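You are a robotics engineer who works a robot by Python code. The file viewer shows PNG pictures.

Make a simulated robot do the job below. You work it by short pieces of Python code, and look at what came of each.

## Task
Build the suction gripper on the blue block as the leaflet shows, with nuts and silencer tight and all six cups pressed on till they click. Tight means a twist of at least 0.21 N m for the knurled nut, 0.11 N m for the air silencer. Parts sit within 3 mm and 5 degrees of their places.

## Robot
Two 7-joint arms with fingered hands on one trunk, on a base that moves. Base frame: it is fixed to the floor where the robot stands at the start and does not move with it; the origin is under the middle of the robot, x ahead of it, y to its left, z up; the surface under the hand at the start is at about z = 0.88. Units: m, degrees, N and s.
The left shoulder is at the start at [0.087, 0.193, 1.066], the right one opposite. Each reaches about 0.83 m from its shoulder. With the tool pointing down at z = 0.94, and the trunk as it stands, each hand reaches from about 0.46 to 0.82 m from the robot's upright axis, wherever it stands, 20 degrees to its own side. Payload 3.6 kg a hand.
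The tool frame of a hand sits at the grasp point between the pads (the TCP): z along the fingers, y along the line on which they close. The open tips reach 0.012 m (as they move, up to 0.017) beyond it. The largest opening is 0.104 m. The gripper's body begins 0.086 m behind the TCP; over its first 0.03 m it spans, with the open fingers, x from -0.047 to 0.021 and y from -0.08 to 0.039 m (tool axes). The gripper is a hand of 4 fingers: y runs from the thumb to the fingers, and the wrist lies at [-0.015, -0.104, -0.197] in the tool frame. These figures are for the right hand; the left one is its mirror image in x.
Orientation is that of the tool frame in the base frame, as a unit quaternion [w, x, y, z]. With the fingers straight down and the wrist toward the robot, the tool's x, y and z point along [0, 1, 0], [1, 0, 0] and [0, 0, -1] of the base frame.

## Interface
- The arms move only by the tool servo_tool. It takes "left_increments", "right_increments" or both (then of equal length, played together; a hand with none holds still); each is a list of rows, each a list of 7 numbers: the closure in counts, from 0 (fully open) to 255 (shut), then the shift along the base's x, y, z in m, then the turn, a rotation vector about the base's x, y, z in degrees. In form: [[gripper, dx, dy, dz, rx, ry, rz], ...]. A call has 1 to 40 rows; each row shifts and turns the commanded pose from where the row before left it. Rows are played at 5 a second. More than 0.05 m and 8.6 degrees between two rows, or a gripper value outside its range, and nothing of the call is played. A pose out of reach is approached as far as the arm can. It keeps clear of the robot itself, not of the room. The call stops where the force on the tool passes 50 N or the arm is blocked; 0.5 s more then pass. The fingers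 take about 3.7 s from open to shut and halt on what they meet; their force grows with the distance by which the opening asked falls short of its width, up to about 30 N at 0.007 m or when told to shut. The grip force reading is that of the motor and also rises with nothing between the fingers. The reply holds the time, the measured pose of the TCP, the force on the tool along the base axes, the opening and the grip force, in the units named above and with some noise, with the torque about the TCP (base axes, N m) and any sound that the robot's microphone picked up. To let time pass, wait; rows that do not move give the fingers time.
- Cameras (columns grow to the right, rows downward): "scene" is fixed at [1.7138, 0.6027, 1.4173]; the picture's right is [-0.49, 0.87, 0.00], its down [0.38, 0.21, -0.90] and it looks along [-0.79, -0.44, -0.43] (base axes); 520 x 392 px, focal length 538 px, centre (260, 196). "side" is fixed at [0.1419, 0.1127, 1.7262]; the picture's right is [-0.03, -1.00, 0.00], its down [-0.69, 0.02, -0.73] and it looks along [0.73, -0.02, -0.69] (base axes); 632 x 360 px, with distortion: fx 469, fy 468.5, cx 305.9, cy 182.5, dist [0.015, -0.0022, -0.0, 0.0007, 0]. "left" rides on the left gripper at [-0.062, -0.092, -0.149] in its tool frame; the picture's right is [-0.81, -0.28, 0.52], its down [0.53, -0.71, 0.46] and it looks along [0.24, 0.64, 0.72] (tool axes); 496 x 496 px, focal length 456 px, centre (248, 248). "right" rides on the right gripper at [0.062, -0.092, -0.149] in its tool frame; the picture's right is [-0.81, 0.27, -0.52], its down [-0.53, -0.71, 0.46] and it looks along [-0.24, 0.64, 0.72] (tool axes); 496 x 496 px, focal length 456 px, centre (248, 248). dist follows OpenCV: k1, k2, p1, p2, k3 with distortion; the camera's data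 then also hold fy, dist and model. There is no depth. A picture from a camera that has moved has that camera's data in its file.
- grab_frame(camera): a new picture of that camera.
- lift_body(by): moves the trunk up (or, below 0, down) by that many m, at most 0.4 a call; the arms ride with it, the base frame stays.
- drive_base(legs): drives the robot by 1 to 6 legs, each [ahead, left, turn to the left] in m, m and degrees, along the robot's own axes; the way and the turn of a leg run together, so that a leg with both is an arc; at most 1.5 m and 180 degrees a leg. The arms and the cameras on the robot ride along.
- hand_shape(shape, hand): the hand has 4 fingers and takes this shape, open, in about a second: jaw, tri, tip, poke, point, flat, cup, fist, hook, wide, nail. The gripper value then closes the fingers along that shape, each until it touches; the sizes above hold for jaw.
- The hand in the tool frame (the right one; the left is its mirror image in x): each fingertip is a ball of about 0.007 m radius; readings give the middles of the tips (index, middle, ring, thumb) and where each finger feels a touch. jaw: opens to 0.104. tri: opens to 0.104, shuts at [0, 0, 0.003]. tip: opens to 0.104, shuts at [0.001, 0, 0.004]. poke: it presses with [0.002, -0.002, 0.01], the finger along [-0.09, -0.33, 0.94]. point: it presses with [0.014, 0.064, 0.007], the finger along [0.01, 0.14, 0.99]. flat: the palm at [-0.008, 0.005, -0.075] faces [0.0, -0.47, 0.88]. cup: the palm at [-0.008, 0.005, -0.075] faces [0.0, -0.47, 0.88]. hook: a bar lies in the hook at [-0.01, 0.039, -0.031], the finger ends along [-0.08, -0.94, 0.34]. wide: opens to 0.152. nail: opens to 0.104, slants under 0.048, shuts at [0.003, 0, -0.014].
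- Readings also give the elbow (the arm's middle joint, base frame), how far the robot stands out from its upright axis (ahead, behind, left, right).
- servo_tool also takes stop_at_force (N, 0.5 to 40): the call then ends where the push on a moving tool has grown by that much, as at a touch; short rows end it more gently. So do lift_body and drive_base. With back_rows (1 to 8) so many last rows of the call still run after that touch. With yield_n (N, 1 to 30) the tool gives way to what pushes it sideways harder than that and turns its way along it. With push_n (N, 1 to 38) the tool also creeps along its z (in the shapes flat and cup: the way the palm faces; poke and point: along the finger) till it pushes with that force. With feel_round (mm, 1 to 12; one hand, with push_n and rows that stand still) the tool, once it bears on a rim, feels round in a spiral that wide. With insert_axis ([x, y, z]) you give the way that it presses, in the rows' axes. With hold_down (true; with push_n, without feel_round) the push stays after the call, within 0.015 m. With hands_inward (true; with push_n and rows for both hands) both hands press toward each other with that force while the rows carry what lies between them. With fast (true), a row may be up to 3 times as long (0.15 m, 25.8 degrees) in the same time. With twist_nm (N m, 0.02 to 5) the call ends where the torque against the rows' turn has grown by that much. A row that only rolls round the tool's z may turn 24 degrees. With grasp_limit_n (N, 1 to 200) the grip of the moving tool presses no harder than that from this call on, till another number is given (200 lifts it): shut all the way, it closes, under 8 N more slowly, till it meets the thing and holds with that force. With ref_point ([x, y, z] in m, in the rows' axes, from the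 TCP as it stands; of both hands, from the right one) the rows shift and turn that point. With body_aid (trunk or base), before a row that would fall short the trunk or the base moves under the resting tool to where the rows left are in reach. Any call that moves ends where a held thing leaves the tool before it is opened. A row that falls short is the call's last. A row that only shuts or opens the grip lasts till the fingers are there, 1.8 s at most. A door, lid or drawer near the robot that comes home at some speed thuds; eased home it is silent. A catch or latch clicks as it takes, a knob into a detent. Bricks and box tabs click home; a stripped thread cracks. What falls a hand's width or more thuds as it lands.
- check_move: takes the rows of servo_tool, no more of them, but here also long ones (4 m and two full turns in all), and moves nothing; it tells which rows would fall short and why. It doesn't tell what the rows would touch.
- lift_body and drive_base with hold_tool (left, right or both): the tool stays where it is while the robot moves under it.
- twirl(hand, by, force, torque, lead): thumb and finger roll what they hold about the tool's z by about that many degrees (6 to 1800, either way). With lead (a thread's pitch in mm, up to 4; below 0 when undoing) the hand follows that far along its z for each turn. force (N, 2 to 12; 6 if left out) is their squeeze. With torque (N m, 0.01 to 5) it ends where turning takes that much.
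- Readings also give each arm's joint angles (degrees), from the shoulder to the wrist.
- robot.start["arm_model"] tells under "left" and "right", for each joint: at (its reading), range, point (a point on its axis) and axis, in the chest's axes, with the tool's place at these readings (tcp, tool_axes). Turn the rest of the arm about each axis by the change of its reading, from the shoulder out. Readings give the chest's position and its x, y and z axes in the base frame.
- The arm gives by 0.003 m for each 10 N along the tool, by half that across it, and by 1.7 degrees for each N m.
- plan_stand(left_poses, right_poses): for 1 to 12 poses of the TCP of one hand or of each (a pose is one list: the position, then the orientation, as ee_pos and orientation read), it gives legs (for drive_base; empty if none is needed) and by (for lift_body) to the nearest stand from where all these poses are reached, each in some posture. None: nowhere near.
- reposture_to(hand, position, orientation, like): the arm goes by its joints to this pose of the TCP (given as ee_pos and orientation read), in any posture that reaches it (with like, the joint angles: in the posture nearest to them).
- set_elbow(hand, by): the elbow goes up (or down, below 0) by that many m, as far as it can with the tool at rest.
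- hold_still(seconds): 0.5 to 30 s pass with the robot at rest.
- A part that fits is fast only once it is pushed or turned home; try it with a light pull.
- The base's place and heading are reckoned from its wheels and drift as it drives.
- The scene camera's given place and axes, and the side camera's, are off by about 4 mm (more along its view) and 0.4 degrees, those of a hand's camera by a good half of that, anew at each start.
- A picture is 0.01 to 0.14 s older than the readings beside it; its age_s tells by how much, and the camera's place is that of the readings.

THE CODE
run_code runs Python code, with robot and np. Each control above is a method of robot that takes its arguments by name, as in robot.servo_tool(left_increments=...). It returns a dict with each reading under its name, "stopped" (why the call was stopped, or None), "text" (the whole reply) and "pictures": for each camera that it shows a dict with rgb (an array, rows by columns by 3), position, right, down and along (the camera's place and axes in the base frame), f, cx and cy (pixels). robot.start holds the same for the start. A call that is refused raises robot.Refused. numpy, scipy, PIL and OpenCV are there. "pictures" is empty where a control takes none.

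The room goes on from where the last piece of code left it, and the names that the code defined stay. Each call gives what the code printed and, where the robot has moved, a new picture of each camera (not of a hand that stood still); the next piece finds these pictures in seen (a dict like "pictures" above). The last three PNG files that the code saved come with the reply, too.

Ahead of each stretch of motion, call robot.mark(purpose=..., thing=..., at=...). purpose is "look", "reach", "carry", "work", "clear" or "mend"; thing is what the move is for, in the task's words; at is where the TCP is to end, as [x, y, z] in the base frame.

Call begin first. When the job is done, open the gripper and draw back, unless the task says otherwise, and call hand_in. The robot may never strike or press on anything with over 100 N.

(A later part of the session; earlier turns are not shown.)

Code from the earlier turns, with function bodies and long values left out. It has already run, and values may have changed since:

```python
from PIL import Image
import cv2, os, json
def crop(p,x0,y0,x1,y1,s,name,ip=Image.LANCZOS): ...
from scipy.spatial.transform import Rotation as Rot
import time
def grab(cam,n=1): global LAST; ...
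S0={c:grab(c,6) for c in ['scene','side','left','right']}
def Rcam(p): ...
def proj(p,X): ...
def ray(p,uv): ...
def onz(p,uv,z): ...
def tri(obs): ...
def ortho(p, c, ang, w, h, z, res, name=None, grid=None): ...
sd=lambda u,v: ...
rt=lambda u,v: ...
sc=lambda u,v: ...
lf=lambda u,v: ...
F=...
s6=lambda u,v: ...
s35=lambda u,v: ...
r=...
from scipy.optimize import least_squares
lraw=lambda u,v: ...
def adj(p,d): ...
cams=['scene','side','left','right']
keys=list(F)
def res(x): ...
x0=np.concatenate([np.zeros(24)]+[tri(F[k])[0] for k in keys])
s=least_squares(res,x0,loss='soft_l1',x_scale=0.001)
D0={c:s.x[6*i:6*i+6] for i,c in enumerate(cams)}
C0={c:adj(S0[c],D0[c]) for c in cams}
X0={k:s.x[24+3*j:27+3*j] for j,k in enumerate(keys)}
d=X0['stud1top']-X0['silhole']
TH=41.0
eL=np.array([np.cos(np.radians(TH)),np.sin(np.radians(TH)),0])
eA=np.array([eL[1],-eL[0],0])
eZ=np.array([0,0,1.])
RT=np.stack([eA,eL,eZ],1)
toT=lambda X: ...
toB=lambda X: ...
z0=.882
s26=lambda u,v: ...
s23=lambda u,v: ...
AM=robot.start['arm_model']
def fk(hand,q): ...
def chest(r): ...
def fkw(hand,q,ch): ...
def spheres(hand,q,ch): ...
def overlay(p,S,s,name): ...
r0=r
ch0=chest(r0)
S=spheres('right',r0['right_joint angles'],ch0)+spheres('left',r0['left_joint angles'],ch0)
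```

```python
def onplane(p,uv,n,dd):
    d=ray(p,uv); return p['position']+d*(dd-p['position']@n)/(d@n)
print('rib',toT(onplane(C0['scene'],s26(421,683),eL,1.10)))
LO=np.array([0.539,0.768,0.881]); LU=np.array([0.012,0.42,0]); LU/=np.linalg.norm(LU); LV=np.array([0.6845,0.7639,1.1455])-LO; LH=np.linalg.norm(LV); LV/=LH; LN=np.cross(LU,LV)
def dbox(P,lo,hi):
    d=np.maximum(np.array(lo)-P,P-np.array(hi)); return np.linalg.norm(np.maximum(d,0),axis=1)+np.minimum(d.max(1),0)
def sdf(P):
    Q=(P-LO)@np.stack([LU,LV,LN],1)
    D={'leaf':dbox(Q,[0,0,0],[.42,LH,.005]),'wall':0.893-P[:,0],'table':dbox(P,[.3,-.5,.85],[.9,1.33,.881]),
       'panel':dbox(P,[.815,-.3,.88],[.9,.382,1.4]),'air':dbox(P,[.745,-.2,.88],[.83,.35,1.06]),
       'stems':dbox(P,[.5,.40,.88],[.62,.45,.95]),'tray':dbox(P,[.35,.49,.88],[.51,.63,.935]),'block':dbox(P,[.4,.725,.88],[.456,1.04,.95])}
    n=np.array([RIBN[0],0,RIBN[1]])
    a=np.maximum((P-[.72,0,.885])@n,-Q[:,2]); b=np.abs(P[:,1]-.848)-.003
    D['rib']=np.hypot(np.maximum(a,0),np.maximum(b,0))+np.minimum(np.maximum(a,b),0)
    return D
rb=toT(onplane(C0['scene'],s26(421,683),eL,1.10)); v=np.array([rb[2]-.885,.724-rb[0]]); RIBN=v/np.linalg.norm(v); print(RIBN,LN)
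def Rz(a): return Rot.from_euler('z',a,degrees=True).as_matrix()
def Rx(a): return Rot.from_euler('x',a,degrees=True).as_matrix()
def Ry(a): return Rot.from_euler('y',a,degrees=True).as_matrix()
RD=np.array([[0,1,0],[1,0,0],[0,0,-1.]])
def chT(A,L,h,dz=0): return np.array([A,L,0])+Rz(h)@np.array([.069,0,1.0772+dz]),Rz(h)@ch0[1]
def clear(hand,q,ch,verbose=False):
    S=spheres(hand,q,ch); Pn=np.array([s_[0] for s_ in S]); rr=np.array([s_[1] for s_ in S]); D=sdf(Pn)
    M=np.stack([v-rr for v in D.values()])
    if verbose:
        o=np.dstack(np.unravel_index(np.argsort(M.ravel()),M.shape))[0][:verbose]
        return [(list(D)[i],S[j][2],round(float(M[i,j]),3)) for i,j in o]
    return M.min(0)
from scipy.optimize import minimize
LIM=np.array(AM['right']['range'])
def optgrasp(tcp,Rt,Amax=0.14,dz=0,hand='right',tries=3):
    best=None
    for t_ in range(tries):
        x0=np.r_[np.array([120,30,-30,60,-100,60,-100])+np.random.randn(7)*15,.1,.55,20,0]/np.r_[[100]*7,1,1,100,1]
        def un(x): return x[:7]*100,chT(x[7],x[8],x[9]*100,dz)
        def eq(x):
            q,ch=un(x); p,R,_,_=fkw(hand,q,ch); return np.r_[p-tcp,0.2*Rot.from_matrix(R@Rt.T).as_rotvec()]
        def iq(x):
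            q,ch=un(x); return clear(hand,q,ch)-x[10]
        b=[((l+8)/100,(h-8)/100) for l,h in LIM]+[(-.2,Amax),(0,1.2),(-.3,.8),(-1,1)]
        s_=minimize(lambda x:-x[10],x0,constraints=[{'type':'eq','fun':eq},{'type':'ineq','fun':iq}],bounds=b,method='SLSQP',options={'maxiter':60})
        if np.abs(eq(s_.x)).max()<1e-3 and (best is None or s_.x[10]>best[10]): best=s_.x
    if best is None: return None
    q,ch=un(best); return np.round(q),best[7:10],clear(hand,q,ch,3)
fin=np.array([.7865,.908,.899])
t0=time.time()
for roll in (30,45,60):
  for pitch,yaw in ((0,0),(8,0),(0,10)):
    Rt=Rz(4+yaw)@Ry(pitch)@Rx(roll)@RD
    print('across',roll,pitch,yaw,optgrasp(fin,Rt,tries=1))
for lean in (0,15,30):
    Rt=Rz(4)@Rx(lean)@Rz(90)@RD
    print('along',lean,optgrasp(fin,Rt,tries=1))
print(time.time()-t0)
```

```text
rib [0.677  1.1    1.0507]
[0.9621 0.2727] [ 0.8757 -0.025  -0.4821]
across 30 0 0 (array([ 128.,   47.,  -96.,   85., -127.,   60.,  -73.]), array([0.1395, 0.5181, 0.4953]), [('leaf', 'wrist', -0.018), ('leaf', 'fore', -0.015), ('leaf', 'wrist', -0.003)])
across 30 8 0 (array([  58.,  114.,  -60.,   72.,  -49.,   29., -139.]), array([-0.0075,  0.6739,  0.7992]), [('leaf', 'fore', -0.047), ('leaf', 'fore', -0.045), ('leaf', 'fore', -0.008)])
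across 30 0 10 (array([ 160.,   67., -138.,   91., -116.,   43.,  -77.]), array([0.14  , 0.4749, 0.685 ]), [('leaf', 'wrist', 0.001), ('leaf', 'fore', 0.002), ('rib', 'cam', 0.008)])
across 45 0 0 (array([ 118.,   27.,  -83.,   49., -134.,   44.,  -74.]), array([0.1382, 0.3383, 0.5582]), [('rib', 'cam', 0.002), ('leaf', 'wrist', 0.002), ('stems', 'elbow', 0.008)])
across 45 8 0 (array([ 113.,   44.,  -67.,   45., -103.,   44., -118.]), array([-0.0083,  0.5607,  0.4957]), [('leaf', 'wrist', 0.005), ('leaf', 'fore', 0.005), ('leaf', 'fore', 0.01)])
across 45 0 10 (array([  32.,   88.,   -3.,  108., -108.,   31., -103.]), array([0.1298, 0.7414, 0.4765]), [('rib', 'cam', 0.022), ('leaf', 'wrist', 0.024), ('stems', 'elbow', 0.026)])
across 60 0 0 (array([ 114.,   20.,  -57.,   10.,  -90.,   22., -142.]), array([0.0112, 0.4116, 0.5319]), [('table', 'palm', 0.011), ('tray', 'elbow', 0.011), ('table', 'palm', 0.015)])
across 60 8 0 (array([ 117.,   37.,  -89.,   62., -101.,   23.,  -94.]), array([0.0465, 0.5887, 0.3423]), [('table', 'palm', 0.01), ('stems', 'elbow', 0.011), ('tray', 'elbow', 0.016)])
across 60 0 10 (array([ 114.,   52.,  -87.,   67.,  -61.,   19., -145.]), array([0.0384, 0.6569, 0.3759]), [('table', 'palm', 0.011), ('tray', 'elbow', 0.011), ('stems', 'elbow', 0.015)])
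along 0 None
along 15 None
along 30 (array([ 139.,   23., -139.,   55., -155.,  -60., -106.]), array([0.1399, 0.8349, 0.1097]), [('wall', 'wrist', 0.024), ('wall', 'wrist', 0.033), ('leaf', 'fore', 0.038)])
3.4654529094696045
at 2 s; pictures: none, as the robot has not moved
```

```python
def quat(R):
    x,y,z,w=Rot.from_matrix(R).as_quat(); return [w,x,y,z]
def Rq(q): return Rot.from_quat([q[1],q[2],q[3],q[0]]).as_matrix()
def poseB(pT,R): return [float(v) for v in list(toB(pT))+quat(RT@R)]
def ik(hand,ch,p,R,q0,it=40,qpref=None):
    q=np.array(q0,float)
    for i in range(it):
        pp,RR,pts,axs=fkw(hand,q,ch); e=np.r_[p-pp,0.3*Rot.from_matrix(R@RR.T).as_rotvec()]
        if np.abs(e).max()<2e-4: break
        J=np.r_[np.cross(axs,pp-pts).T,0.3*axs.T]; free=np.ones(7)
        for k in range(3):
            Jf=J*free; dq=Jf.T@np.linalg.solve(Jf@Jf.T+1e-4*np.eye(6),e); dq=np.degrees(dq); dq*=min(1,15/np.abs(dq).max())
            bad=((q+dq<LIM[:,0])&(q<=LIM[:,0]+1e-6))|((q+dq>LIM[:,1])&(q>=LIM[:,1]-1e-6))
            if not bad.any(): break
            free[bad]=0
        q=np.clip(q+dq,LIM[:,0],LIM[:,1])
    return q,np.abs(e).max()
def nullsweep(hand,ch,p,R,q,n=8,step=10):
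    out=[q]
    for sg in (1,-1):
        qq=q.copy(); prev=None
        for i in range(n):
            pp,RR,pts,axs=fkw(hand,qq,ch); J=np.r_[np.cross(axs,pp-pts).T,axs.T]; v=np.linalg.svd(J)[2][-1]
            if prev is None: v=v*np.sign(v[2])*sg
            elif v@prev<0: v=-v
            prev=v; q2,e=ik(hand,ch,p,R,np.clip(qq+v*step,LIM[:,0],LIM[:,1]))
            if e>1e-3 or np.abs(q2-qq).max()<1: break
            qq=q2; out=out+[qq] if sg>0 else [qq]+out
    return out
qs=np.array(r0['right_joint angles'])
for st in [(0.12,0.45,49),(0.12,0.55,49),(0.1,0.65,30)]:
  ch=chT(*st)
  for roll,yaw in [(20,30),(30,20),(30,30),(40,20)]:
    Rt=Rz(4+yaw)@Rx(roll)@RD
    q,e=ik('right',ch,fin,Rt,qs); print(st,roll,yaw,np.round(q),round(e,4))
    for qq in nullsweep('right',ch,fin,Rt,q,4,15)[::2]: print('     ',np.round(qq),fkw('right',qq,ch)[2][3].round(2),clear('right',qq,ch,3))
dn=lambda yaw:Rz(yaw)@RD
PS=[poseB([.818,.534,.885],dn(7)),poseB([.428,.914,.93],dn(0)),poseB([.555,.428,.89],dn(90)),poseB([.428,1.019,.95],dn(40)),poseB([.37,.614,.91],dn(40)),poseB([.37,.511,.91],dn(40)),poseB([.428,.95,1.03],dn(40)),poseB([.741,.442,.89],dn(0))]
print(robot.plan_stand(right_poses=PS)['text']); print(robot.plan_stand(right_poses=PS[1:])['text'])
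```

```text
0.028), ('leaf', 'wrist', 0.037), ('wall', 'palm', 0.039)]
      [ 114.   29.  -64.   46. -107.   53. -143.] [0.6  0.52 1.03] [('rib', 'cam', 0.028), ('stems', 'upper', 0.029), ('stems', 'elbow', 0.034)]
      [ 107.   25.  -42.   46. -123.   60. -147.] [0.59 0.53 1.  ] [('stems', 'upper', 0.016), ('tray', 'upper', 0.019), ('rib', 'cam', 0.028)]
      [ 103.   18.  -20.   46. -140.   67. -153.] [0.58 0.55 0.98] [('tray', 'upper', 0.003), ('tray', 'elbow', 0.005), ('stems', 'upper', 0.015)]
      [ 102.    9.    1.   46. -157.   72. -162.] [0.55 0.58 0.97] [('tray', 'elbow', -0.012), ('tray', 'upper', -0.004), ('tray', 'elbow', 0.014)]
(0.12, 0.45, 49) 40 20 [ 100.   29.  -39.   58. -128.   56. -128.] 0.0
      [ 119.   37.  -84.   58. -102.   38. -117.] [0.62 0.48 1.04] [('stems', 'elbow', 0.016), ('rib', 'cam', 0.032), ('stems', 'upper', 0.034)]
      [ 109.   35.  -61.   58. -115.   47. -121.] [0.61 0.49 1.  ] [('stems', 'elbow', -0.005), ('stems', 'upper', 0.006), ('stems', 'elbow', 0.025)]
      [ 100.   29.  -39.   58. -128.   56. -128.] [0.6  0.5  0.97] [('stems', 'upper', -0.015), ('stems', 'elbow', -0.003), ('tray', 'upper', -0.001)]
      [  95.   20.  -18.   58. -142.   63. -137.] [0.57 0.53 0.94] [('tray', 'upper', -0.026), ('stems', 'upper', -0.015), ('tray', 'elbow', -0.01)]
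      [  93.    9.    3.   58. -157.   69. -148.] [0.54 0.56 0.93] [('tray', 'elbow', -0.04), ('tray', 'upper', -0.034), ('tray', 'elbow', -0.009)]
(0.12, 0.55, 49) 20 30 [ 100.   41.  -42.   73. -125.   71. -140.] 0.0
      [ 124.   49.  -87.   73. -103.   53. -130.] [0.63 0.52 1.07] [('rib', 'cam', 0.012), ('leaf', 'fore', 0.015), ('leaf', 'wrist', 0.015)]
      [ 111.   47.  -64.   73. -113.   62. -134.] [0.63 0.52 1.02] [('rib', 'cam', 0.012), ('leaf', 'wrist', 0.015), ('leaf', 'fore', 0.018)]
      [ 100.   41.  -42.   73. -125.   71. -140.] [0.62 0.54 0.98] [('rib', 'cam', 0.012), ('tray', 'upper', 0.012), ('leaf', 'wrist', 0.015)]
      [  93.   32.  -22.   73. -138.   80. -148.] [0.6  0.57 0.95] [('tray', 'upper', -0.02), ('table', 'elbow', -0.008), ('tray', 'upper', 0.006)]
      [  90.   20.   -4.   73. -153.   88. -159.] [0.57 0.61 0.92] [('tray', 'upper', -0.042), ('table', 'elbow', -0.023), ('tray', 'elbow', -0.012)]
(0.12, 0.55, 49) 30 20 [  94.   44.  -39.   80. -128.   67. -124.] 0.0
      [ 120.   53.  -84.   80. -110.   49. -112.] [0.63 0.49 1.05] [('rib', 'cam', 0.015), ('leaf', 'wrist', 0.017), ('leaf', 'fore', 0.026)]
      [ 106.   51.  -61.   80. -118.   58. -117.] [0.63 0.5  1.01] [('stems', 'elbow', 0.009), ('rib', 'cam', 0.015), ('leaf', 'wrist', 0.017)]
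      [  94.   44.  -39.   80. -128.   67. -124.] [0.62 0.52 0.97] [('tray', 'upper', -0.0), ('table', 'elbow', 0.006), ('stems', 'upper', 0.008)]
      [  87.   33.  -19.   80. -139.   76. -134.] [0.59 0.55 0.93] [('tray', 'upper', -0.035), ('table', 'elbow', -0.028), ('tray', 'upper', -0.005)]
      [  84.   20.   -1.   80. -153.   84. -145.] [0.56 0.6  0.9 ] [('tray', 'upper', -0.059), ('table', 'elbow', -0.046), ('table', 'elbow', -0.034)]
(0.12, 0.55, 49) 30 30 [  95.   43.  -37.   73. -118.   66. -140.] 0.0
      [ 119.   52.  -82.   73.  -96.   47. -134.] [0.63 0.5  1.05] [('rib', 'cam', 0.028), ('stems', 'elbow', 0.033), ('leaf', 'wrist', 0.037)]
      [ 106.   50.  -59.   73. -107.   56. -136.] [0.63 0.51 1.01] [('stems', 'elbow', 0.015), ('stems', 'upper', 0.025), ('rib', 'cam', 0.028)]
      [  95.   43.  -37.   73. -118.   66. -140.] [0.62 0.52 0.97] [('tray', 'upper', 0.002), ('table', 'elbow', 0.011), ('stems', 'upper', 0.013)]
      [  89.   33.  -17.   73. -131.   76. -148.] [0.6  0.56 0.93] [('tray', 'upper', -0.029), ('table', 'elbow', -0.019), ('tray', 'upper', -0.0)]
      [  87.   21.    1.   73. -146.   84. -158.] [0.57 0.6  0.91] [('tray', 'upper', -0.05), ('table', 'elbow', -0.032), ('table', 'elbow', -0.022)]
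(0.12, 0.55, 49) 40 20 [  88.   46.  -34.   81. -122.   59. -124.] 0.0001
      [ 114.   57.  -79.   81. -106.   40. -113.] [0.63 0.47 1.04] [('stems', 'elbow', 0.009), ('rib', 'cam', 0.032), ('stems', 'upper', 0.032)]
      [ 100.   53.  -56.   81. -113.   49. -118.] [0.63 0.48 0.99] [('stems', 'elbow', -0.016), ('stems', 'upper', 0.005), ('stems', 'elbow', 0.015)]
      [  88.   46.  -34.   81. -122.   59. -124.] [0.61 0.5  0.95] [('stems', 'elbow', -0.016), ('tray', 'upper', -0.012), ('stems', 'upper', -0.01)]
      [  82.   34.  -14.   81. -133.   70. -133.] [0.59 0.54 0.91] [('tray', 'upper', -0.047), ('table', 'elbow', -0.044), ('table', 'elbow', -0.016)]
      [  80.   21.    4.   81. -146.   79. -145.] [0.56 0.59 0.88] [('tray', 'upper', -0.07), ('table', 'elbow', -0.06), ('table', 'elbow', -0.05)]
(0.1, 0.65, 30) 20 30 [ 105.   25.  -47.   64. -121.   70. -151.] 0.0001
      [ 126.   32.  -90.   64.  -92.   50. -145.] [0.58 0.54 1.07] [('leaf', 'fore', 0.003), ('leaf', 'fore', 0.006), ('rib', 'cam', 0.012)]
      [ 115.   31.  -68.   64. -107.   60. -147.] [0.58 0.55 1.03] [('leaf', 'fore', 0.005), ('leaf', 'fore', 0.009), ('rib', 'cam', 0.012)]
      [ 105.   25.  -47.   64. -121.   70. -151.] [0.57 0.57 0.99] [('leaf', 'fore', 0.003), ('tray', 'elbow', 0.007), ('tray', 'upper', 0.009)]
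      [  99.   17.  -27.   64. -136.   79. -159.] [0.55 0.6  0.96] [('tray', 'elbow', -0.022), ('tray', 'upper', -0.015), ('leaf', 'fore', -0.005)]
      [  96.    6.   -7.   64. -153.   86. -168.] [0.53 0.64 0.94] [('tray', 'upper', -0.028), ('tray', 'elbow', -0.022), ('tray', 'elbow', -0.022)]
(0.1, 0.65, 30) 30 20 [ 100.   28.  -43.   71. -123.   66. -137.] 0.0
      [ 122.   37.  -87.   71.  -99.   45. -127.] [0.58 0.52 1.06] [('rib', 'cam', 0.015), ('leaf', 'wrist', 0.016), ('leaf', 'fore', 0.017)]
      [ 110.   34.  -65.   71. -111.   56. -131.] [0.58 0.53 1.01] [('rib', 'cam', 0.015), ('leaf', 'wrist', 0.016), ('leaf', 'fore', 0.019)]
      [ 100.   28.  -43.   71. -123.   66. -137.] [0.57 0.55 0.97] [('tray', 'upper', -0.007), ('tray', 'elbow', -0.006), ('table', 'elbow', 0.01)]
      [  93.   18.  -23.   71. -137.   76. -145.] [0.55 0.59 0.93] [('tray', 'upper', -0.033), ('tray', 'elbow', -0.03), ('table', 'elbow', -0.018)]
      [  90.    7.   -5.   71. -153.   83. -156.] [0.52 0.63 0.92] [('tray', 'upper', -0.047), ('tray', 'elbow', -0.034), ('tray', 'elbow', -0.033)]
(0.1, 0.65, 30) 30 30 [ 102.   26.  -42.   62. -114.   66. -154.] 0.0
      [ 121.   35.  -85.   62.  -84.   47. -150.] [0.58 0.53 1.05] [('rib', 'cam', 0.028), ('leaf', 'fore', 0.031), ('leaf', 'fore', 0.035)]
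      [ 111.   32.  -63.   62.  -99.   56. -150.] [0.58 0.54 1.01] [('tray', 'upper', 0.027), ('tray', 'elbow', 0.028), ('rib', 'cam', 0.028)]
      [ 102.   26.  -42.   62. -114.   66. -154.] [0.57 0.56 0.98] [('tray', 'elbow', -0.001), ('tray', 'upper', -0.001), ('table', 'elbow', 0.019)]
      [  96.   17.  -22.   62. -130.   76. -160.] [0.55 0.59 0.95] [('tray', 'elbow', -0.025), ('tray', 'upper', -0.022), ('table', 'elbow', -0.002)]
      [  94.    7.   -2.   62. -146.   84. -169.] [0.53 0.64 0.93] [('tray', 'upper', -0.033), ('tray', 'elbow', -0.028), ('tray', 'elbow', -0.024)]
(0.1, 0.65, 30) 40 20 [  96.   29.  -39.   71. -117.   60. -139.] 0.0001
      [ 117.   40.  -82.   71.  -92.   39. -131.] [0.58 0.5  1.04] [('stems', 'elbow', 0.024), ('rib', 'cam', 0.032), ('table', 'palm', 0.034)]
      [ 105.   36.  -60.   71. -104.   50. -134.] [0.57 0.51 0.99] [('tray', 'upper', 0.011), ('tray', 'elbow', 0.011), ('stems', 'elbow', 0.015)]
      [  96.   29.  -39.   71. -117.   60. -139.] [0.56 0.54 0.95] [('tray', 'upper', -0.021), ('tray', 'elbow', -0.014), ('table', 'elbow', -0.007)]
      [  90.   19.  -19.   71. -131.   71. -146.] [0.54 0.58 0.92] [('tray', 'upper', -0.045), ('tray', 'elbow', -0.035), ('table', 'elbow', -0.032)]
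      [  88.    7.   -0.   71. -146.   80. -156.] [0.52 0.62 0.9 ] [('tray', 'upper', -0.056), ('tray', 'elbow', -0.041), ('tray', 'elbow', -0.038)]
legs: [[0.375, 0.3, 0.0], [0.0, 0.0, 30.0]]
by: -0.2
legs: [[0.375, 0.3, 0.0], [0.0, 0.0, 30.0]]
by: -0.2
at 2 s; pictures: scene, side
```

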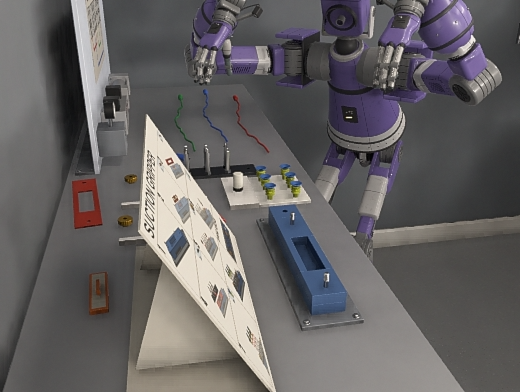

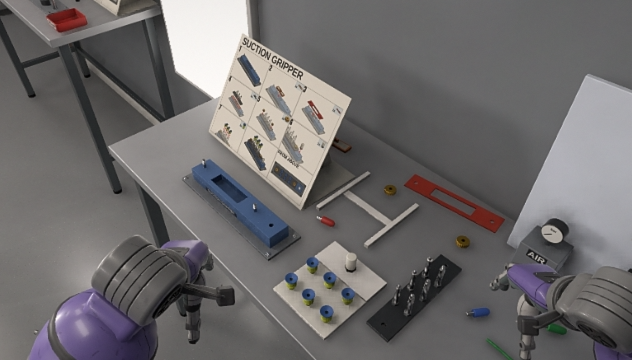

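```python
robot.mark(purpose='reach',thing='filter insert',at=[float(v) for v in toB(fin)])
r=robot.hand_shape(shape='tip',hand='right')
r=robot.lift_body(by=0.11,hold_tool='right'); print(r['text'])
```

```text
t: 4.8
left_ee_pos: [0.5228, 0.2543, 1.247]
left_orientation: [-0.001, 0.707, 0.707, -0.001]
left_force: [0.0, 0.3, -0.6]
left_wrist_torque: [-0.01, 0.0, -0.03]
left_width: 0.1039
left_grasp_force: 0.0
left_shape: jaw
left_fingertips: [[-0.007, 0.058, 0.0024], [0.0112, 0.059, 0.0046], [0.028, 0.0598, 0.0], [0.0, -0.0596, 0.002]]
left_joint angles: [122.9, 45.2, -41.1, 94.9, 68.2, -115.0, 35.2]
left_elbow: [0.3007, 0.4024, 1.2145]
right_ee_pos: [0.5095, -0.2129, 1.0847]
right_orientation: [0.0, 0.707, 0.707, 0.0]
right_force: [-0.3, 0.4, -0.2]
right_wrist_torque: [-0.03, 0.0, 0.01]
right_width: 0.104
right_grasp_force: 0.0
right_shape: tip
right_fingertips: [[0.0008, 0.058, 0.0017], [-0.0092, -0.0035, -0.047], [-0.0249, -0.0078, -0.0557], [0.0004, -0.0594, 0.0012]]
right_joint angles: [100.6, 53.8, -46.0, 118.9, -117.2, 100.1, -129.3]
right_elbow: [0.2682, -0.432, 1.1307]
trunk travel left (down, up): [-0.405, 0.131]
robot x, y, heading: [0.0019, -0.0012, 0.4]
stands out: [0.599, 0.26, 0.479, 0.509]
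chest position: [0.052, 0.0004, 1.1809]
chest axes: [[0.8841, 0.0, -0.4673], [0.0, 1.0, 0.0], [0.4673, 0.0, 0.8841]]
at 5 s; pictures: scene, left, side
```

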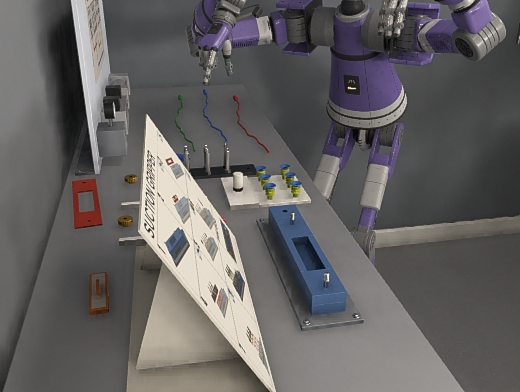

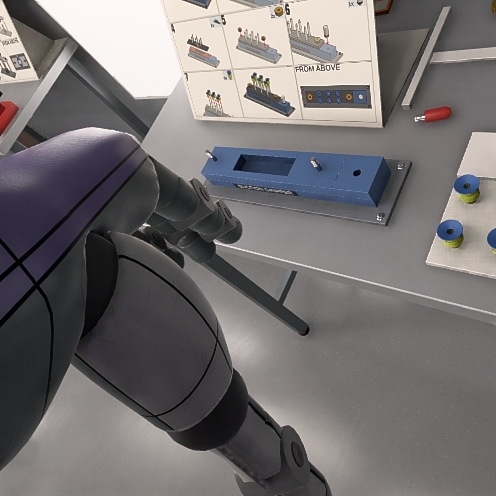

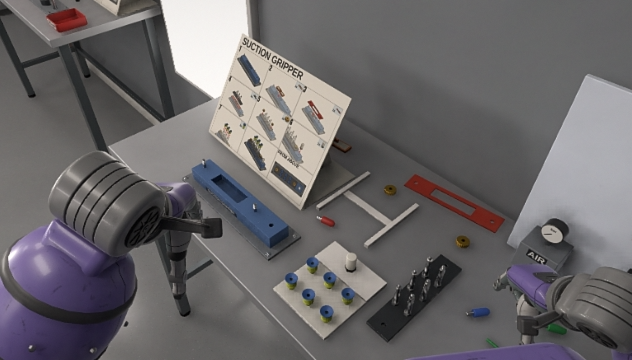

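```python
r1=r; ch1=chest(r1); qs=np.array(r1['right_joint angles'])
S1={c:grab(c,3) for c in ['left','right']}
def chT(A,L,h,dz=0): return np.array([A,L,0])+Rz(h)@np.array([.051,0,1.181+dz]),Rz(h)@ch1[1]
def Rtool(roll,yaw): return Rz(yaw)@Rx(roll)@RD
def marg(q): return np.minimum(q-LIM[:,0],LIM[:,1]-q).min()
tasks={'fil':(fin,[Rtool(32,30)]),'filput':([.428,.914,.935],[Rtool(32,0)]),'gas':([.818,.534,.872],[dn(7)]),'put':([.415,.914,.95],[dn(0)]),'plate':([.555,.428,.90],[dn(90),dn(0)]),
'st1':([.428,1.019,.95],[dn(40),dn(70)]),'cupb':([.37,.614,.91],[dn(0),dn(40),dn(70)]),'cupf':([.37,.511,.91],[dn(0),dn(40),dn(70)]),'cupup':([.37,.56,1.04],[dn(0),dn(40),dn(70)]),'nutB':([.741,.442,.88],[dn(0)])}
for st in [(0.14,0.55,40),(0.14,0.65,25),(0.14,0.72,10),(0.1,0.72,15),(0.12,0.8,0),(0.05,0.65,20),(0.0,0.65,20),(0.0,0.72,0),(-0.05,0.62,25)]:
    ch=chT(*st); line=f'{st} sh {fkw("right",qs,ch)[2][1].round(2)} '
    for k,(p,Rs) in tasks.items():
        line+=f' {k}:'
        for R in Rs:
            q,e=ik('right',ch,np.array(p),R,qs); line+=('X' if e>1e-3 else f'{marg(q):.0f}')+','
            if k=='fil': ex=str(np.round(q))+str(clear('right',q,ch,3))
    print(line); print('      ',ex)
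crop(S1['left'],160,0,400,135,6,'a.png'); crop(S1['right'],0,0,496,496,2,'b.png')
```

```text
(0.14, 0.55, 40) sh [0.32 0.45 1.17]  fil:32, filput:0, gas:28, put:2, plate:2,X, st1:15,23, cupb:X,X,X, cupf:X,X,X, cupup:X,X,X, nutB:20,
       [  86.   27.  -47.   61. -123.   50. -140.][('rib', 'cam', 0.026), ('leaf', 'wrist', 0.032), ('leaf', 'fore', 0.036)]
(0.14, 0.65, 25) sh [0.28 0.5  1.17]  fil:23, filput:0, gas:30, put:1, plate:5,X, st1:13,20, cupb:X,X,X, cupf:X,X,X, cupup:X,X,X, nutB:29,
       [  87.   20.  -50.   62. -117.   52. -149.][('rib', 'cam', 0.026), ('leaf', 'fore', 0.027), ('leaf', 'fore', 0.031)]
(0.14, 0.72, 10) sh [0.24 0.54 1.17]  fil:9, filput:0, gas:25, put:1, plate:3,3, st1:8,16, cupb:X,X,X, cupf:X,X,X, cupup:X,X,X, nutB:35,
       [  91.    7.  -52.   51. -111.   53. -163.][('leaf', 'fore', 0.011), ('leaf', 'fore', 0.021), ('leaf', 'fore', 0.025)]
(0.1, 0.72, 15) sh [0.22 0.55 1.17]  fil:0, filput:0, gas:20, put:2, plate:6,9, st1:16,23, cupb:X,X,X, cupf:X,X,X, cupup:X,X,X, nutB:33,
       [  96.   10.  -56.   38. -100.   50. -172.][('leaf', 'fore', 0.001), ('leaf', 'fore', 0.014), ('leaf', 'fore', 0.015)]
(0.12, 0.8, 0) sh [0.19 0.61 1.17]  fil:X, filput:0, gas:4, put:2, plate:X,20, st1:14,20, cupb:X,X,X, cupf:X,X,2, cupup:X,X,X, nutB:14,
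       [  96.    4.  -61.   43.  -98.   51. -172.][('leaf', 'fore', -0.005), ('leaf', 'fore', 0.005), ('leaf', 'fore', 0.012)]
(0.05, 0.65, 20) sh [0.18 0.49 1.17]  fil:X, filput:0, gas:19, put:2, plate:4,10, st1:14,20, cupb:X,X,X, cupf:X,X,X, cupup:X,X,X, nutB:33,
       [ 103.    5.  -66.   24.  -91.   42. -172.][('leaf', 'fore', -0.008), ('leaf', 'wrist', -0.005), ('leaf', 'fore', -0.001)]
(0.0, 0.65, 20) sh [0.13 0.49 1.17]  fil:X, filput:0, gas:2, put:2, plate:X,21, st1:15,16, cupb:X,X,X, cupf:X,X,0, cupup:X,X,X, nutB:25,
       [ 102.    5.  -58.   22.  -99.   41. -172.][('leaf', 'wrist', -0.033), ('leaf', 'cam', -0.014), ('leaf', 'fore', -0.0)]
(0.0, 0.72, 0) sh [0.07 0.53 1.17]  fil:X, filput:4, gas:X, put:5, plate:X,33, st1:4,7, cupb:X,X,0, cupf:X,3,X, cupup:X,1,X, nutB:1,
       [ 103.  -10.  -66.   21.  -97.   39. -172.][('leaf', 'flange', -0.02), ('leaf', 'wrist', -0.018), ('rib', 'palm', -0.008)]
(-0.05, 0.62, 25) sh [0.09 0.47 1.17]  fil:X, filput:1, gas:X, put:4, plate:X,28, st1:17,7, cupb:X,X,5, cupf:X,X,1, cupup:X,X,X, nutB:19,
       [ 103.    8.  -58.   19.  -99.   38. -172.][('leaf', 'wrist', -0.016), ('leaf', 'flange', -0.013), ('rib', 'palm', -0.002)]
at 5 s; pictures: a.png, b.png
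```

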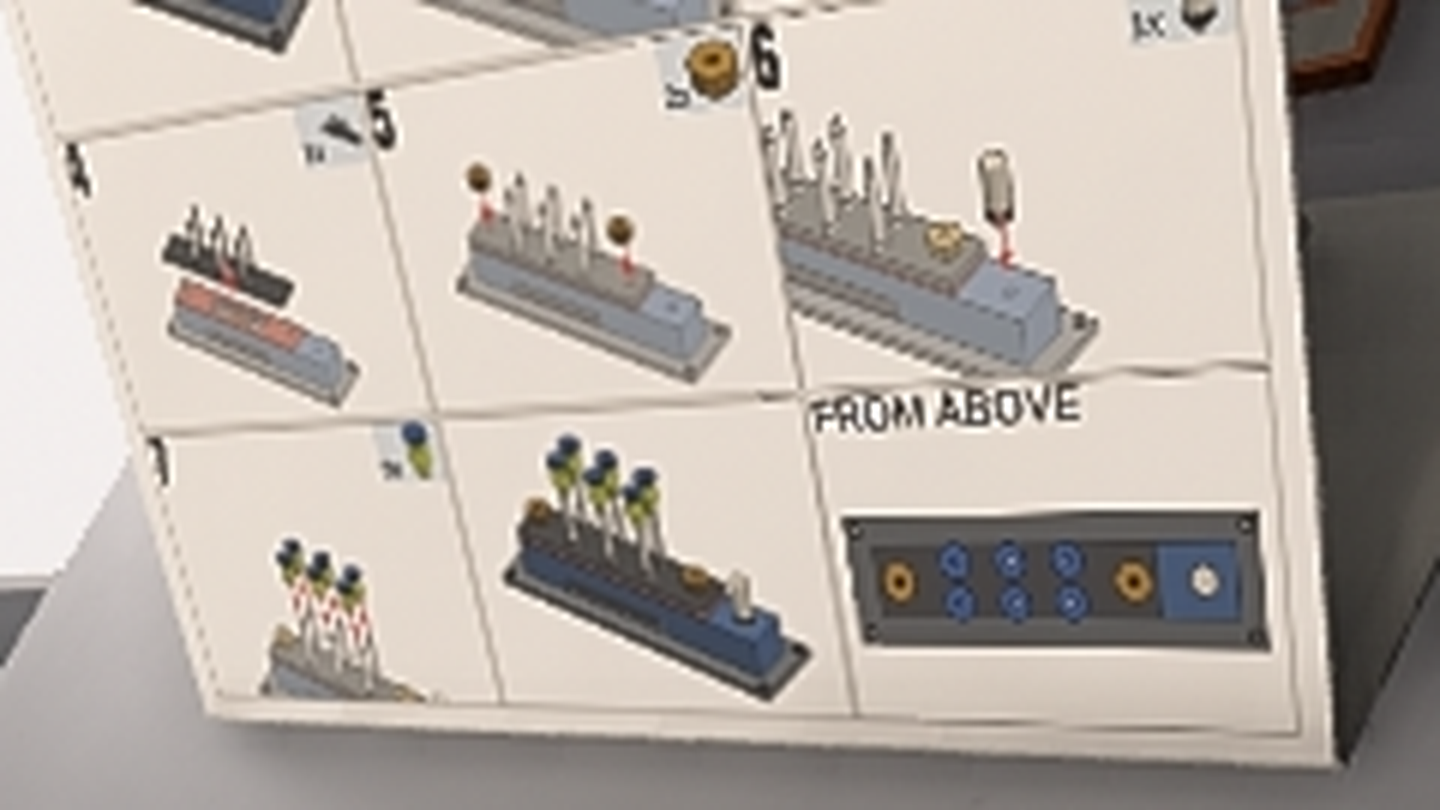

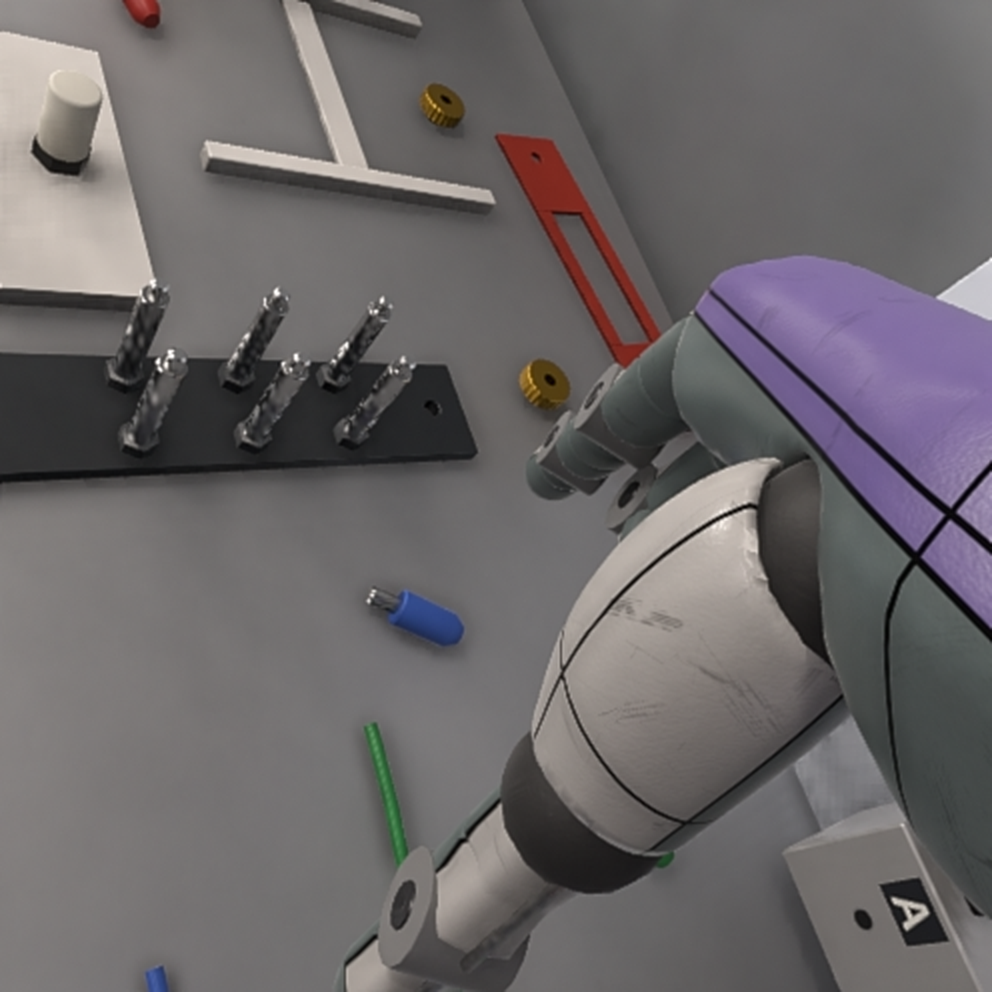

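```python
from scipy.interpolate import PchipInterpolator
from scipy.spatial.transform import Slerp
ST={'r':r1,'g':{'left':0,'right':0}}
def cur(hand='right'):
    r=ST['r']; return toT(r[hand+'_ee_pos']),RT.T@Rq(r[hand+'_orientation'])
def curch():
    c=chest(ST['r']); return toT(c[0]),RT.T@c[1]
def rpy(R):
    return Rot.from_matrix(R@RD.T).as_euler('ZYX',degrees=True)  # yaw,pitch,roll
def show(hand='right',r=None):
    r=r or ST['r']; p=toT(r[hand+'_ee_pos']); R=RT.T@Rq(r[hand+'_orientation'])
    print(f"t {r['t']} {hand} p {p} ypr {rpy(R).round(2)} F {toT(r.get(hand+'_mean force',r[hand+'_force'])).round(2)} M {toT(r[hand+'_wrist_torque']).round(2)} w {r[hand+'_width']} gf {r[hand+'_grasp_force']} stop {r['stopped']}")
    print('   q',r[hand+'_joint angles'],'tips',r[hand+'_fingertips'][0],r[hand+'_fingertips'][3])
    for l in r['text'].split('\n'):
        k=l.split(':')[0]
        if not any(k.endswith(e) for e in ['ee_pos','orientation','force','wrist_torque','width','shape','fingertips','joint angles','elbow','(down, up)','heading','stands out','chest position','chest axes']) and k!='t': print('   >>',l)
def path(p0,R0,wps,v=0.15,w=35,nmin=2,blend=0.04):
    # wps: list of (p,R); polyline with rounded corners, eased ends; returns list of (p,R)
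    Ps=[np.array(p0,float)]+[np.array(a,float) for a,b in wps]; Rs=[R0]
    for a,b in wps: Rs.append(Rs[-1] if b is None else b)
    T=[0]
    for i in range(1,len(Ps)): T.append(T[-1]+max(np.linalg.norm(Ps[i]-Ps[i-1])/v,np.degrees(Rot.from_matrix(Rs[i]@Rs[i-1].T).magnitude())/w,1e-3))
    T=np.array(T); sl=Slerp(T,Rot.from_matrix(Rs)); win=min(0.4,2*blend/v)
    n=max(nmin,int(np.ceil((T[-1]+win)/0.2))); out=[]
    for k in range(1,n+1):
        ts=np.clip(k/n*(T[-1]+win)-np.linspace(0,win,9),0,T[-1])
        out.append((np.array([np.interp(ts,T,[p[j] for p in Ps]).mean() for j in range(3)]),sl(ts).mean().as_matrix()))
    return out
def rows_of(p0,R0,pl,g):
    rows=[]; gs=g if hasattr(g,'__len__') else [g]*len(pl)
    for (p,R),gg in zip(pl,gs):
        rows.append([float(gg)]+[float(x) for x in toB(p-p0)]+[float(x) for x in toB(Rot.from_matrix(R@R0.T).as_rotvec(degrees=True))]); p0,R0=p,R
    return rows
def sim(pl,hand='right',ch=None,q=None,pr=True):
    ch=ch or curch(); q=np.array(ST['r'][hand+'_joint angles']) if q is None else q; worst=(1,); em=0; mm=999
    for i,(p,R) in enumerate(pl):
        q,e=ik(hand,ch,p,R,q); c=clear(hand,q,ch,1)[0]; em=max(em,e); mm=min(mm,marg(q))
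        if c[2]<worst[0]: worst=(c[2],c[0],c[1],i)
    if pr: print('sim rows',len(pl),'worst',worst,'err',round(em,4),'marg',round(mm),'q',np.round(q))
    return q
def go(wps,g=None,hand='right',v=0.15,w=35,dry=False,still=0,pr=True,nmin=2,blend=0.04,**kw):
    p0,R0=cur(hand); pl=path(p0,R0,wps,v,w,nmin,blend); g=ST['g'][hand] if g is None else g
    rows=rows_of(p0,R0,pl,g); rows+=[[rows[-1][0],0,0,0,0,0,0]]*still
    if dry:
        sim(pl,hand); print(robot.check_move(**{hand+'_increments':rows[:40]})['text'].split('\n')[0]); return
    for i in range(0,len(rows),40):
        r=robot.servo_tool(**{hand+'_increments':rows[i:i+40]},**kw); ST['r']=r; ST['g'][hand]=rows[min(i+39,len(rows)-1)][0]
        if r['stopped']: break
    if pr: show(hand)
    return r
def mark(purpose,thing,pT): robot.mark(purpose=purpose,thing=thing,at=[round(float(v),4) for v in toB(pT)])
Rf=Rtool(32,30)
for st in [(0.14,0.55,40),(0.15,0.6,30)]:
    ch=chT(*st); pre=np.array([.76,.69,1.03])
    rel=Rz(-st[2])@(pre-[st[0],st[1],0]); pnow=Rz(49)@rel; Rnow=Rz(49-st[2])@Rf
    print(st,rel,pnow)
    q=sim(path(*cur(),[(pnow,Rnow)]))
    print(clear('right',q,ch,3))
    q=sim(path(pre,Rf,[([.79,.80,.97],None),(fin+[0,0,.03],None),(fin,None)]),ch=ch,q=q)
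    q=sim(path(fin,Rf,[(fin+[0,0,.03],None),([.79,.68,.98],None),([.55,.66,1.02],Rtool(32,15)),([.43,.8,1.02],Rtool(32,0)),([.428,.914,1.0],None),([.428,.914,.935],None)]),ch=ch,q=q)
    for qq in nullsweep('right',ch,np.array([.428,.914,.935]),Rtool(32,0),q,5,15)[::2]: print('     ',np.round(qq),fkw('right',qq,ch)[2][3].round(2),clear('right',qq,ch,1))
    q,e=ik('right',ch,np.array([.415,.914,.95]),dn(0),q)
    for qq in nullsweep('right',ch,np.array([.415,.914,.95]),dn(0),q,5,15)[::2]: print('   put ',np.round(qq),fkw('right',qq,ch)[2][3].round(2),clear('right',qq,ch,1))
```

```text
(0.14, 0.55, 40) [ 0.5649 -0.2913  1.03  ] [0.5905 0.2353 1.03  ]
sim rows 7 worst (0.086, 'air', 'palm', 6) err 0.0 marg 17 q [  75.   69.  -33.  103. -100.   61. -134.]
[('air', 'fore', 0.055), ('air', 'fore', 0.06), ('wall', 'palm', 0.067)]
sim rows 12 worst (0.014, 'leaf', 'cam', 6) err 0.0001 marg 32 q [  87.   28.  -48.   61. -122.   50. -140.]
sim rows 32 worst (0.009, 'block', 'palm', 31) err 0.0412 marg 0 q [ 115.    7. -102.  118. -141.  103.  -18.]
      [ 153.  -14. -131.  118. -118.   66.   12.] [0.45 0.68 1.33] [('block', 'palm', 0.009)]
      [ 138.   -3. -121.  118. -126.   83.    1.] [0.52 0.67 1.27] [('block', 'palm', 0.009)]
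      [ 123.    5. -109.  118. -135.   97.  -11.] [0.55 0.65 1.19] [('block', 'palm', 0.009)]
      [ 107.    8.  -96.  118. -147.  108.  -25.] [0.56 0.63 1.11] [('block', 'palm', 0.009)]
      [  91.    8.  -83.  118. -162.  115.  -41.] [0.54 0.62 1.03] [('block', 'palm', 0.009)]
   put  [ 156.  -21. -128.   94.  -75.   71.  -41.] [0.41 0.7  1.33] [('block', 'palm', 0.042)]
   put  [ 142.  -13. -116.   94.  -90.   87.  -38.] [0.47 0.7  1.28] [('block', 'palm', 0.042)]
   put  [ 128.   -8. -103.   94. -105.  103.  -41.] [0.5  0.69 1.22] [('block', 'palm', 0.042)]
   put  [ 116.   -6.  -93.   94. -117.  115.  -45.] [0.51 0.69 1.16] [('block', 'palm', 0.042)]
(0.15, 0.6, 30) [ 0.5733 -0.2271  1.03  ] [0.5475 0.2837 1.03  ]
sim rows 7 worst (0.122, 'table', 'elbow', 6) err 0.0002 marg 17 q [  80.   59.  -35.  101. -101.   66. -140.]
[('air', 'fore', 0.06), ('air', 'fore', 0.063), ('wall', 'palm', 0.068)]
sim rows 12 worst (0.014, 'leaf', 'cam', 6) err 0.0001 marg 29 q [  87.   21.  -50.   62. -122.   51. -143.]
sim rows 32 worst (-0.005, 'stems', 'elbow', 20) err 0.046 marg 0 q [ 114.    1. -103.  123. -142.  104.  -18.]
      [ 155.  -19. -127.  123. -121.   66.   14.] [0.45 0.69 1.33] [('block', 'palm', 0.009)]
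      [ 139.   -9. -119.  123. -127.   83.    2.] [0.52 0.67 1.27] [('block', 'palm', 0.009)]
      [ 122.   -1. -109.  123. -137.   98.  -11.] [0.56 0.65 1.19] [('block', 'palm', 0.009)]
      [ 106.    2.  -98.  123. -149.  109.  -25.] [0.56 0.63 1.1 ] [('block', 'palm', 0.009)]
      [  92.    3.  -88.  123. -161.  115.  -40.] [0.54 0.62 1.04] [('block', 'palm', 0.009)]
   put  [ 155.  -23. -119.  100.  -82.   75.  -37.] [0.43 0.71 1.33] [('block', 'palm', 0.042)]
   put  [ 144.  -18. -112.  100.  -92.   87.  -36.] [0.47 0.71 1.29] [('block', 'palm', 0.042)]
   put  [ 128.  -13. -101.  100. -105.  104.  -39.] [0.51 0.7  1.22] [('block', 'palm', 0.042)]
   put  [ 117.  -12.  -94.  100. -116.  115.  -43.] [0.52 0.7  1.17] [('block', 'palm', 0.042)]
at 5 s; pictures: none, as the robot has not moved
```

```python
def draw(p,lines,box=None,s=2,name='a.png',cols=None,th=1):
    h,w=p['rgb'].shape[:2]; box=box or (0,0,w,h)
    im=np.array(Image.fromarray(np.clip(p['rgb'],0,255).astype(np.uint8)).crop(box).resize((int((box[2]-box[0])*s),int((box[3]-box[1])*s)),Image.BICUBIC))
    for i,l in enumerate(lines):
        l=np.atleast_2d(l); uv=((proj(p,toB(l))-box[:2])*s-0.5); col=cols[i] if cols else (0,255,0)
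        if len(l)==1: cv2.drawMarker(im,tuple(np.round(uv[0]).astype(int).tolist()),col,cv2.MARKER_CROSS,12,1)
        else: cv2.polylines(im,[np.round(uv*16).astype(np.int32)],False,col,th,cv2.LINE_AA,4)
    if name: Image.fromarray(im).save(name)
    return im
draw(C0['left'],[np.array([[.35,L_,z] for z in np.linspace(0,.85,10)]) for L_ in (.2,.43,.7)]+[np.array([[.35,L_,0] for L_ in np.linspace(0,1.3,10)])],s=1.5)
```

```text
at 5 s; pictures: a.png
```

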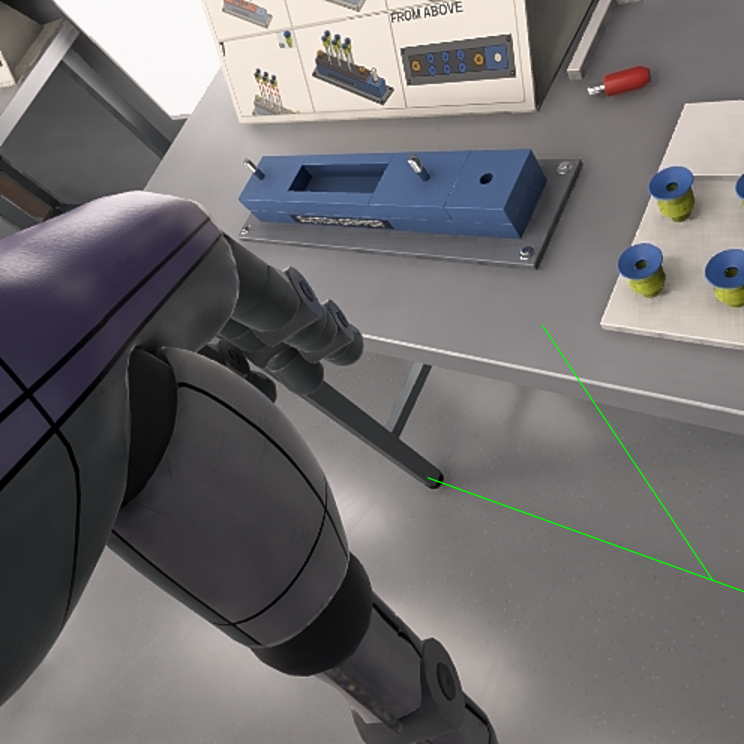

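```python
def basepose():
    x,y,h=ST['r']['robot x, y, heading']; p=toT([x,y,0]); return p[0],p[1],h+(90-TH)
def leg_to(st,frm=None):
    A,L,h=frm or basepose(); d=Rz(-h)@np.array([st[0]-A,st[1]-L,0]); th=st[2]-h
    k=1 if abs(th)<1e-3 else np.radians(th/2)/np.sin(np.radians(th/2))
    d=Rz(-th/2)@d*k; return [float(d[0]),float(d[1]),float(th)]
st=(0.14,0.55,40); pre=np.array([.77,.69,1.0])
rel=Rz(-st[2])@(pre-[st[0],st[1],0]); pnow=Rz(49.4)@rel; Rnow=Rz(49.4-st[2])@Rf
print(pnow); go([(pnow,Rnow)],dry=True)
mark('reach','filter insert',fin)
go([(pnow,Rnow)],g=175)
S2=grab('right',3); r2=ST['r']
print(leg_to(st))
ST['r']=robot.drive_base(legs=[leg_to(st)]); show(); print(basepose())
crop(S2,0,0,496,496,1.5,'a.png')
```

```text
[0.5987 0.241  1.    ]
sim rows 7 worst (0.074, 'air', 'palm', 6) err 0.0 marg 17 q [  73.   67.  -35.  100. -101.   57. -137.]
every row is in reach
t 6.7 right p [0.5994 0.2427 1.0007] ypr [39.32 -0.17 32.07] F [0.41 0.17 0.  ] M [ 0.02 -0.01  0.02] w 0.0285 gf 0.1 stop None
   q [73.3, 67.2, -35.0, 99.6, -101.4, 57.3, -137.1] tips [-0.0003, 0.0199, 0.0029] [-0.0003, -0.02, 0.0021]
   >> right joints allow a turn about the tool's z of: [140.0, -20.0]
[0.4849380616498513, 0.29384805449093354, -9.399999999999999]
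t 10.4 right p [0.7729 0.6911 1.0018] ypr [29.58 -0.12 31.9 ] F [ 0.95 -0.43  0.7 ] M [-0.01  0.02  0.03] w 0.0318 gf 0.1 stop None
   q [73.3, 67.3, -35.0, 99.6, -101.5, 57.4, -137.1] tips [0.0001, 0.0229, 0.0043] [0.001, -0.0231, 0.0029]
(np.float64(0.13872323860710295), np.float64(0.555431357658493), 39.4)
at 10 s; pictures: scene, right, left, side, a.png
```

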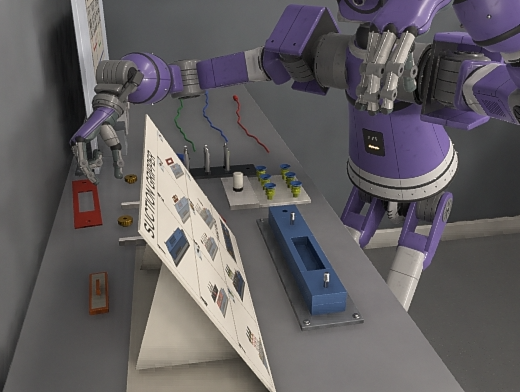

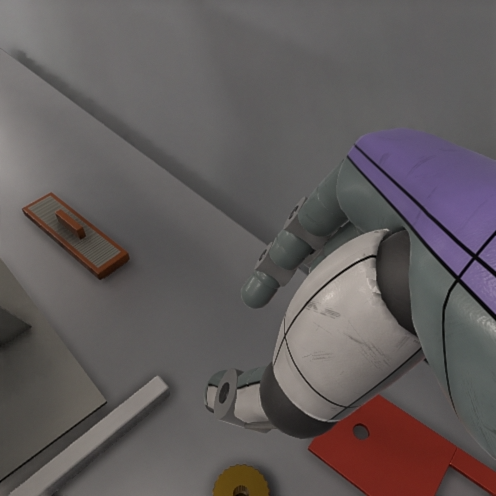

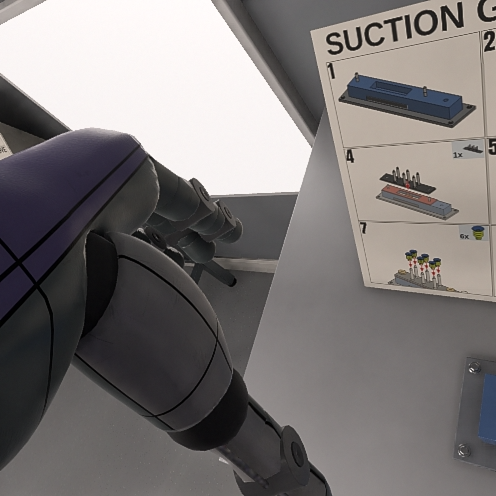

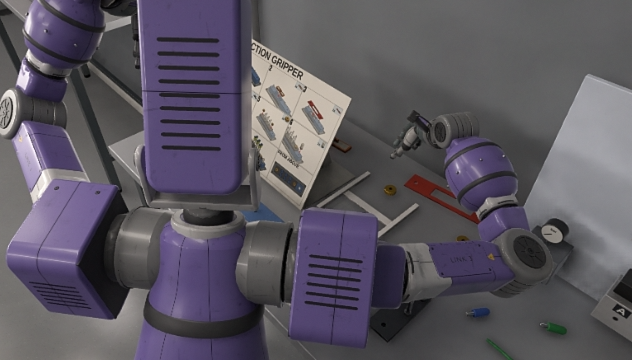

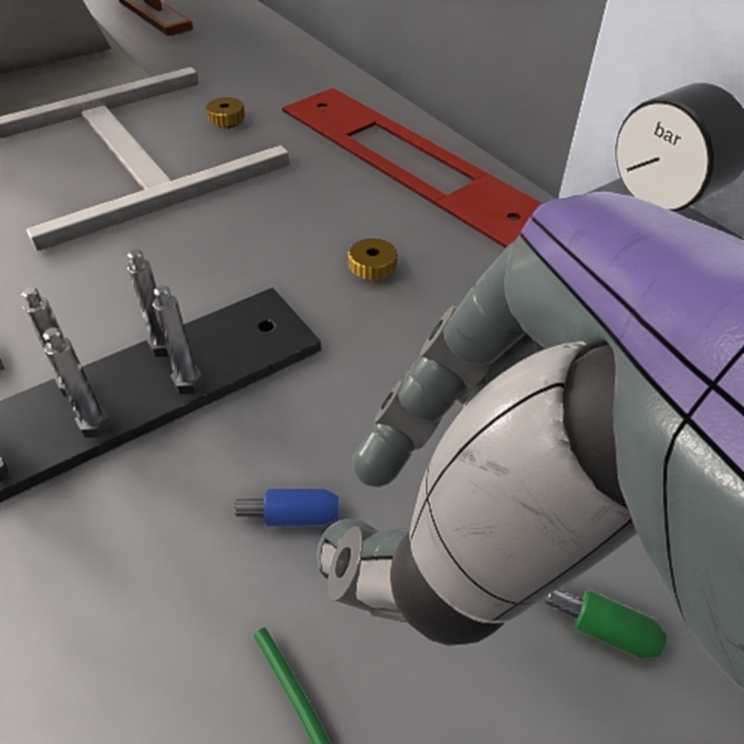

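```python
DC={'right':D0['right'].copy(),'left':D0['left'].copy()}
V={}
def snap(name,cam='right',n=3):
    p=grab(cam,n); p['r']=ST['r']; V[name]=p; return cal(p)
def cal(p): return adj(p,DC[p['cam']] if p['cam'] in DC else D0[p['cam']])
S2['r']=r2; V['s2']=S2; S0['right']['r']=r0; V['s0']=S0['right']; S1['right']['r']=r1; V['s1']=S1['right']
p=snap('f1')
def camintool(p,hand='right'):
    r=p['r']; R=Rq(r[hand+'_orientation']); return R.T@(p['position']-r[hand+'_ee_pos']),R.T@Rcam(p)
for k in V: print(k,camintool(V[k])[0],Rot.from_matrix(camintool(V[k])[1]).as_rotvec(degrees=True))
def circ(c,r,n=33,R=np.eye(3)):
    a=np.linspace(0,2*np.pi,n); return np.array(c)+np.stack([r*np.cos(a),r*np.sin(a),0*a],1)@R.T
def tipcircles(p,hand='right',rad=.007):
    r=p['r']; R=RT.T@Rq(r[hand+'_orientation']); t=toT(r[hand+'_ee_pos']); out=[]
    for i in (0,3):
        c=t+R@np.array(r[hand+'_fingertips'][i]); d=c-toT(p['position']); d/=np.linalg.norm(d); a=np.cross(d,[1,0,0]); a/=np.linalg.norm(a)
        out.append(circ(c,rad,R=np.stack([a,np.cross(d,a),d],1)))
    return out
draw(p,[toT(X0[k]) for k in ['fil1','fil2','h4','h5','nutA','gh1','gc1','gc2','gw2']]+tipcircles(p),s=2.5)
crop(p,10,180,140,290,9,'b.png')
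draw(cal(V['s2']),[toT(X0[k]) for k in ['fil1','fil2','h4','h5','nutA','gh1','gc1','gc2','gw2','gh2','nutB','h2','h3']]+tipcircles(cal(V['s2'])),s=2.5,name='c.png')
```

```text
s2 [ 0.0604 -0.0928 -0.1499] [-33.3812  48.2087 142.5973]
s0 [ 0.0615 -0.0912 -0.1475] [-33.3129  48.32   142.4162]
s1 [ 0.0615 -0.0912 -0.1475] [-33.3213  48.2724 142.441 ]
f1 [ 0.06   -0.0918 -0.1486] [-33.2571  48.2529 142.5097]
at 10 s; pictures: a.png, b.png, c.png
```

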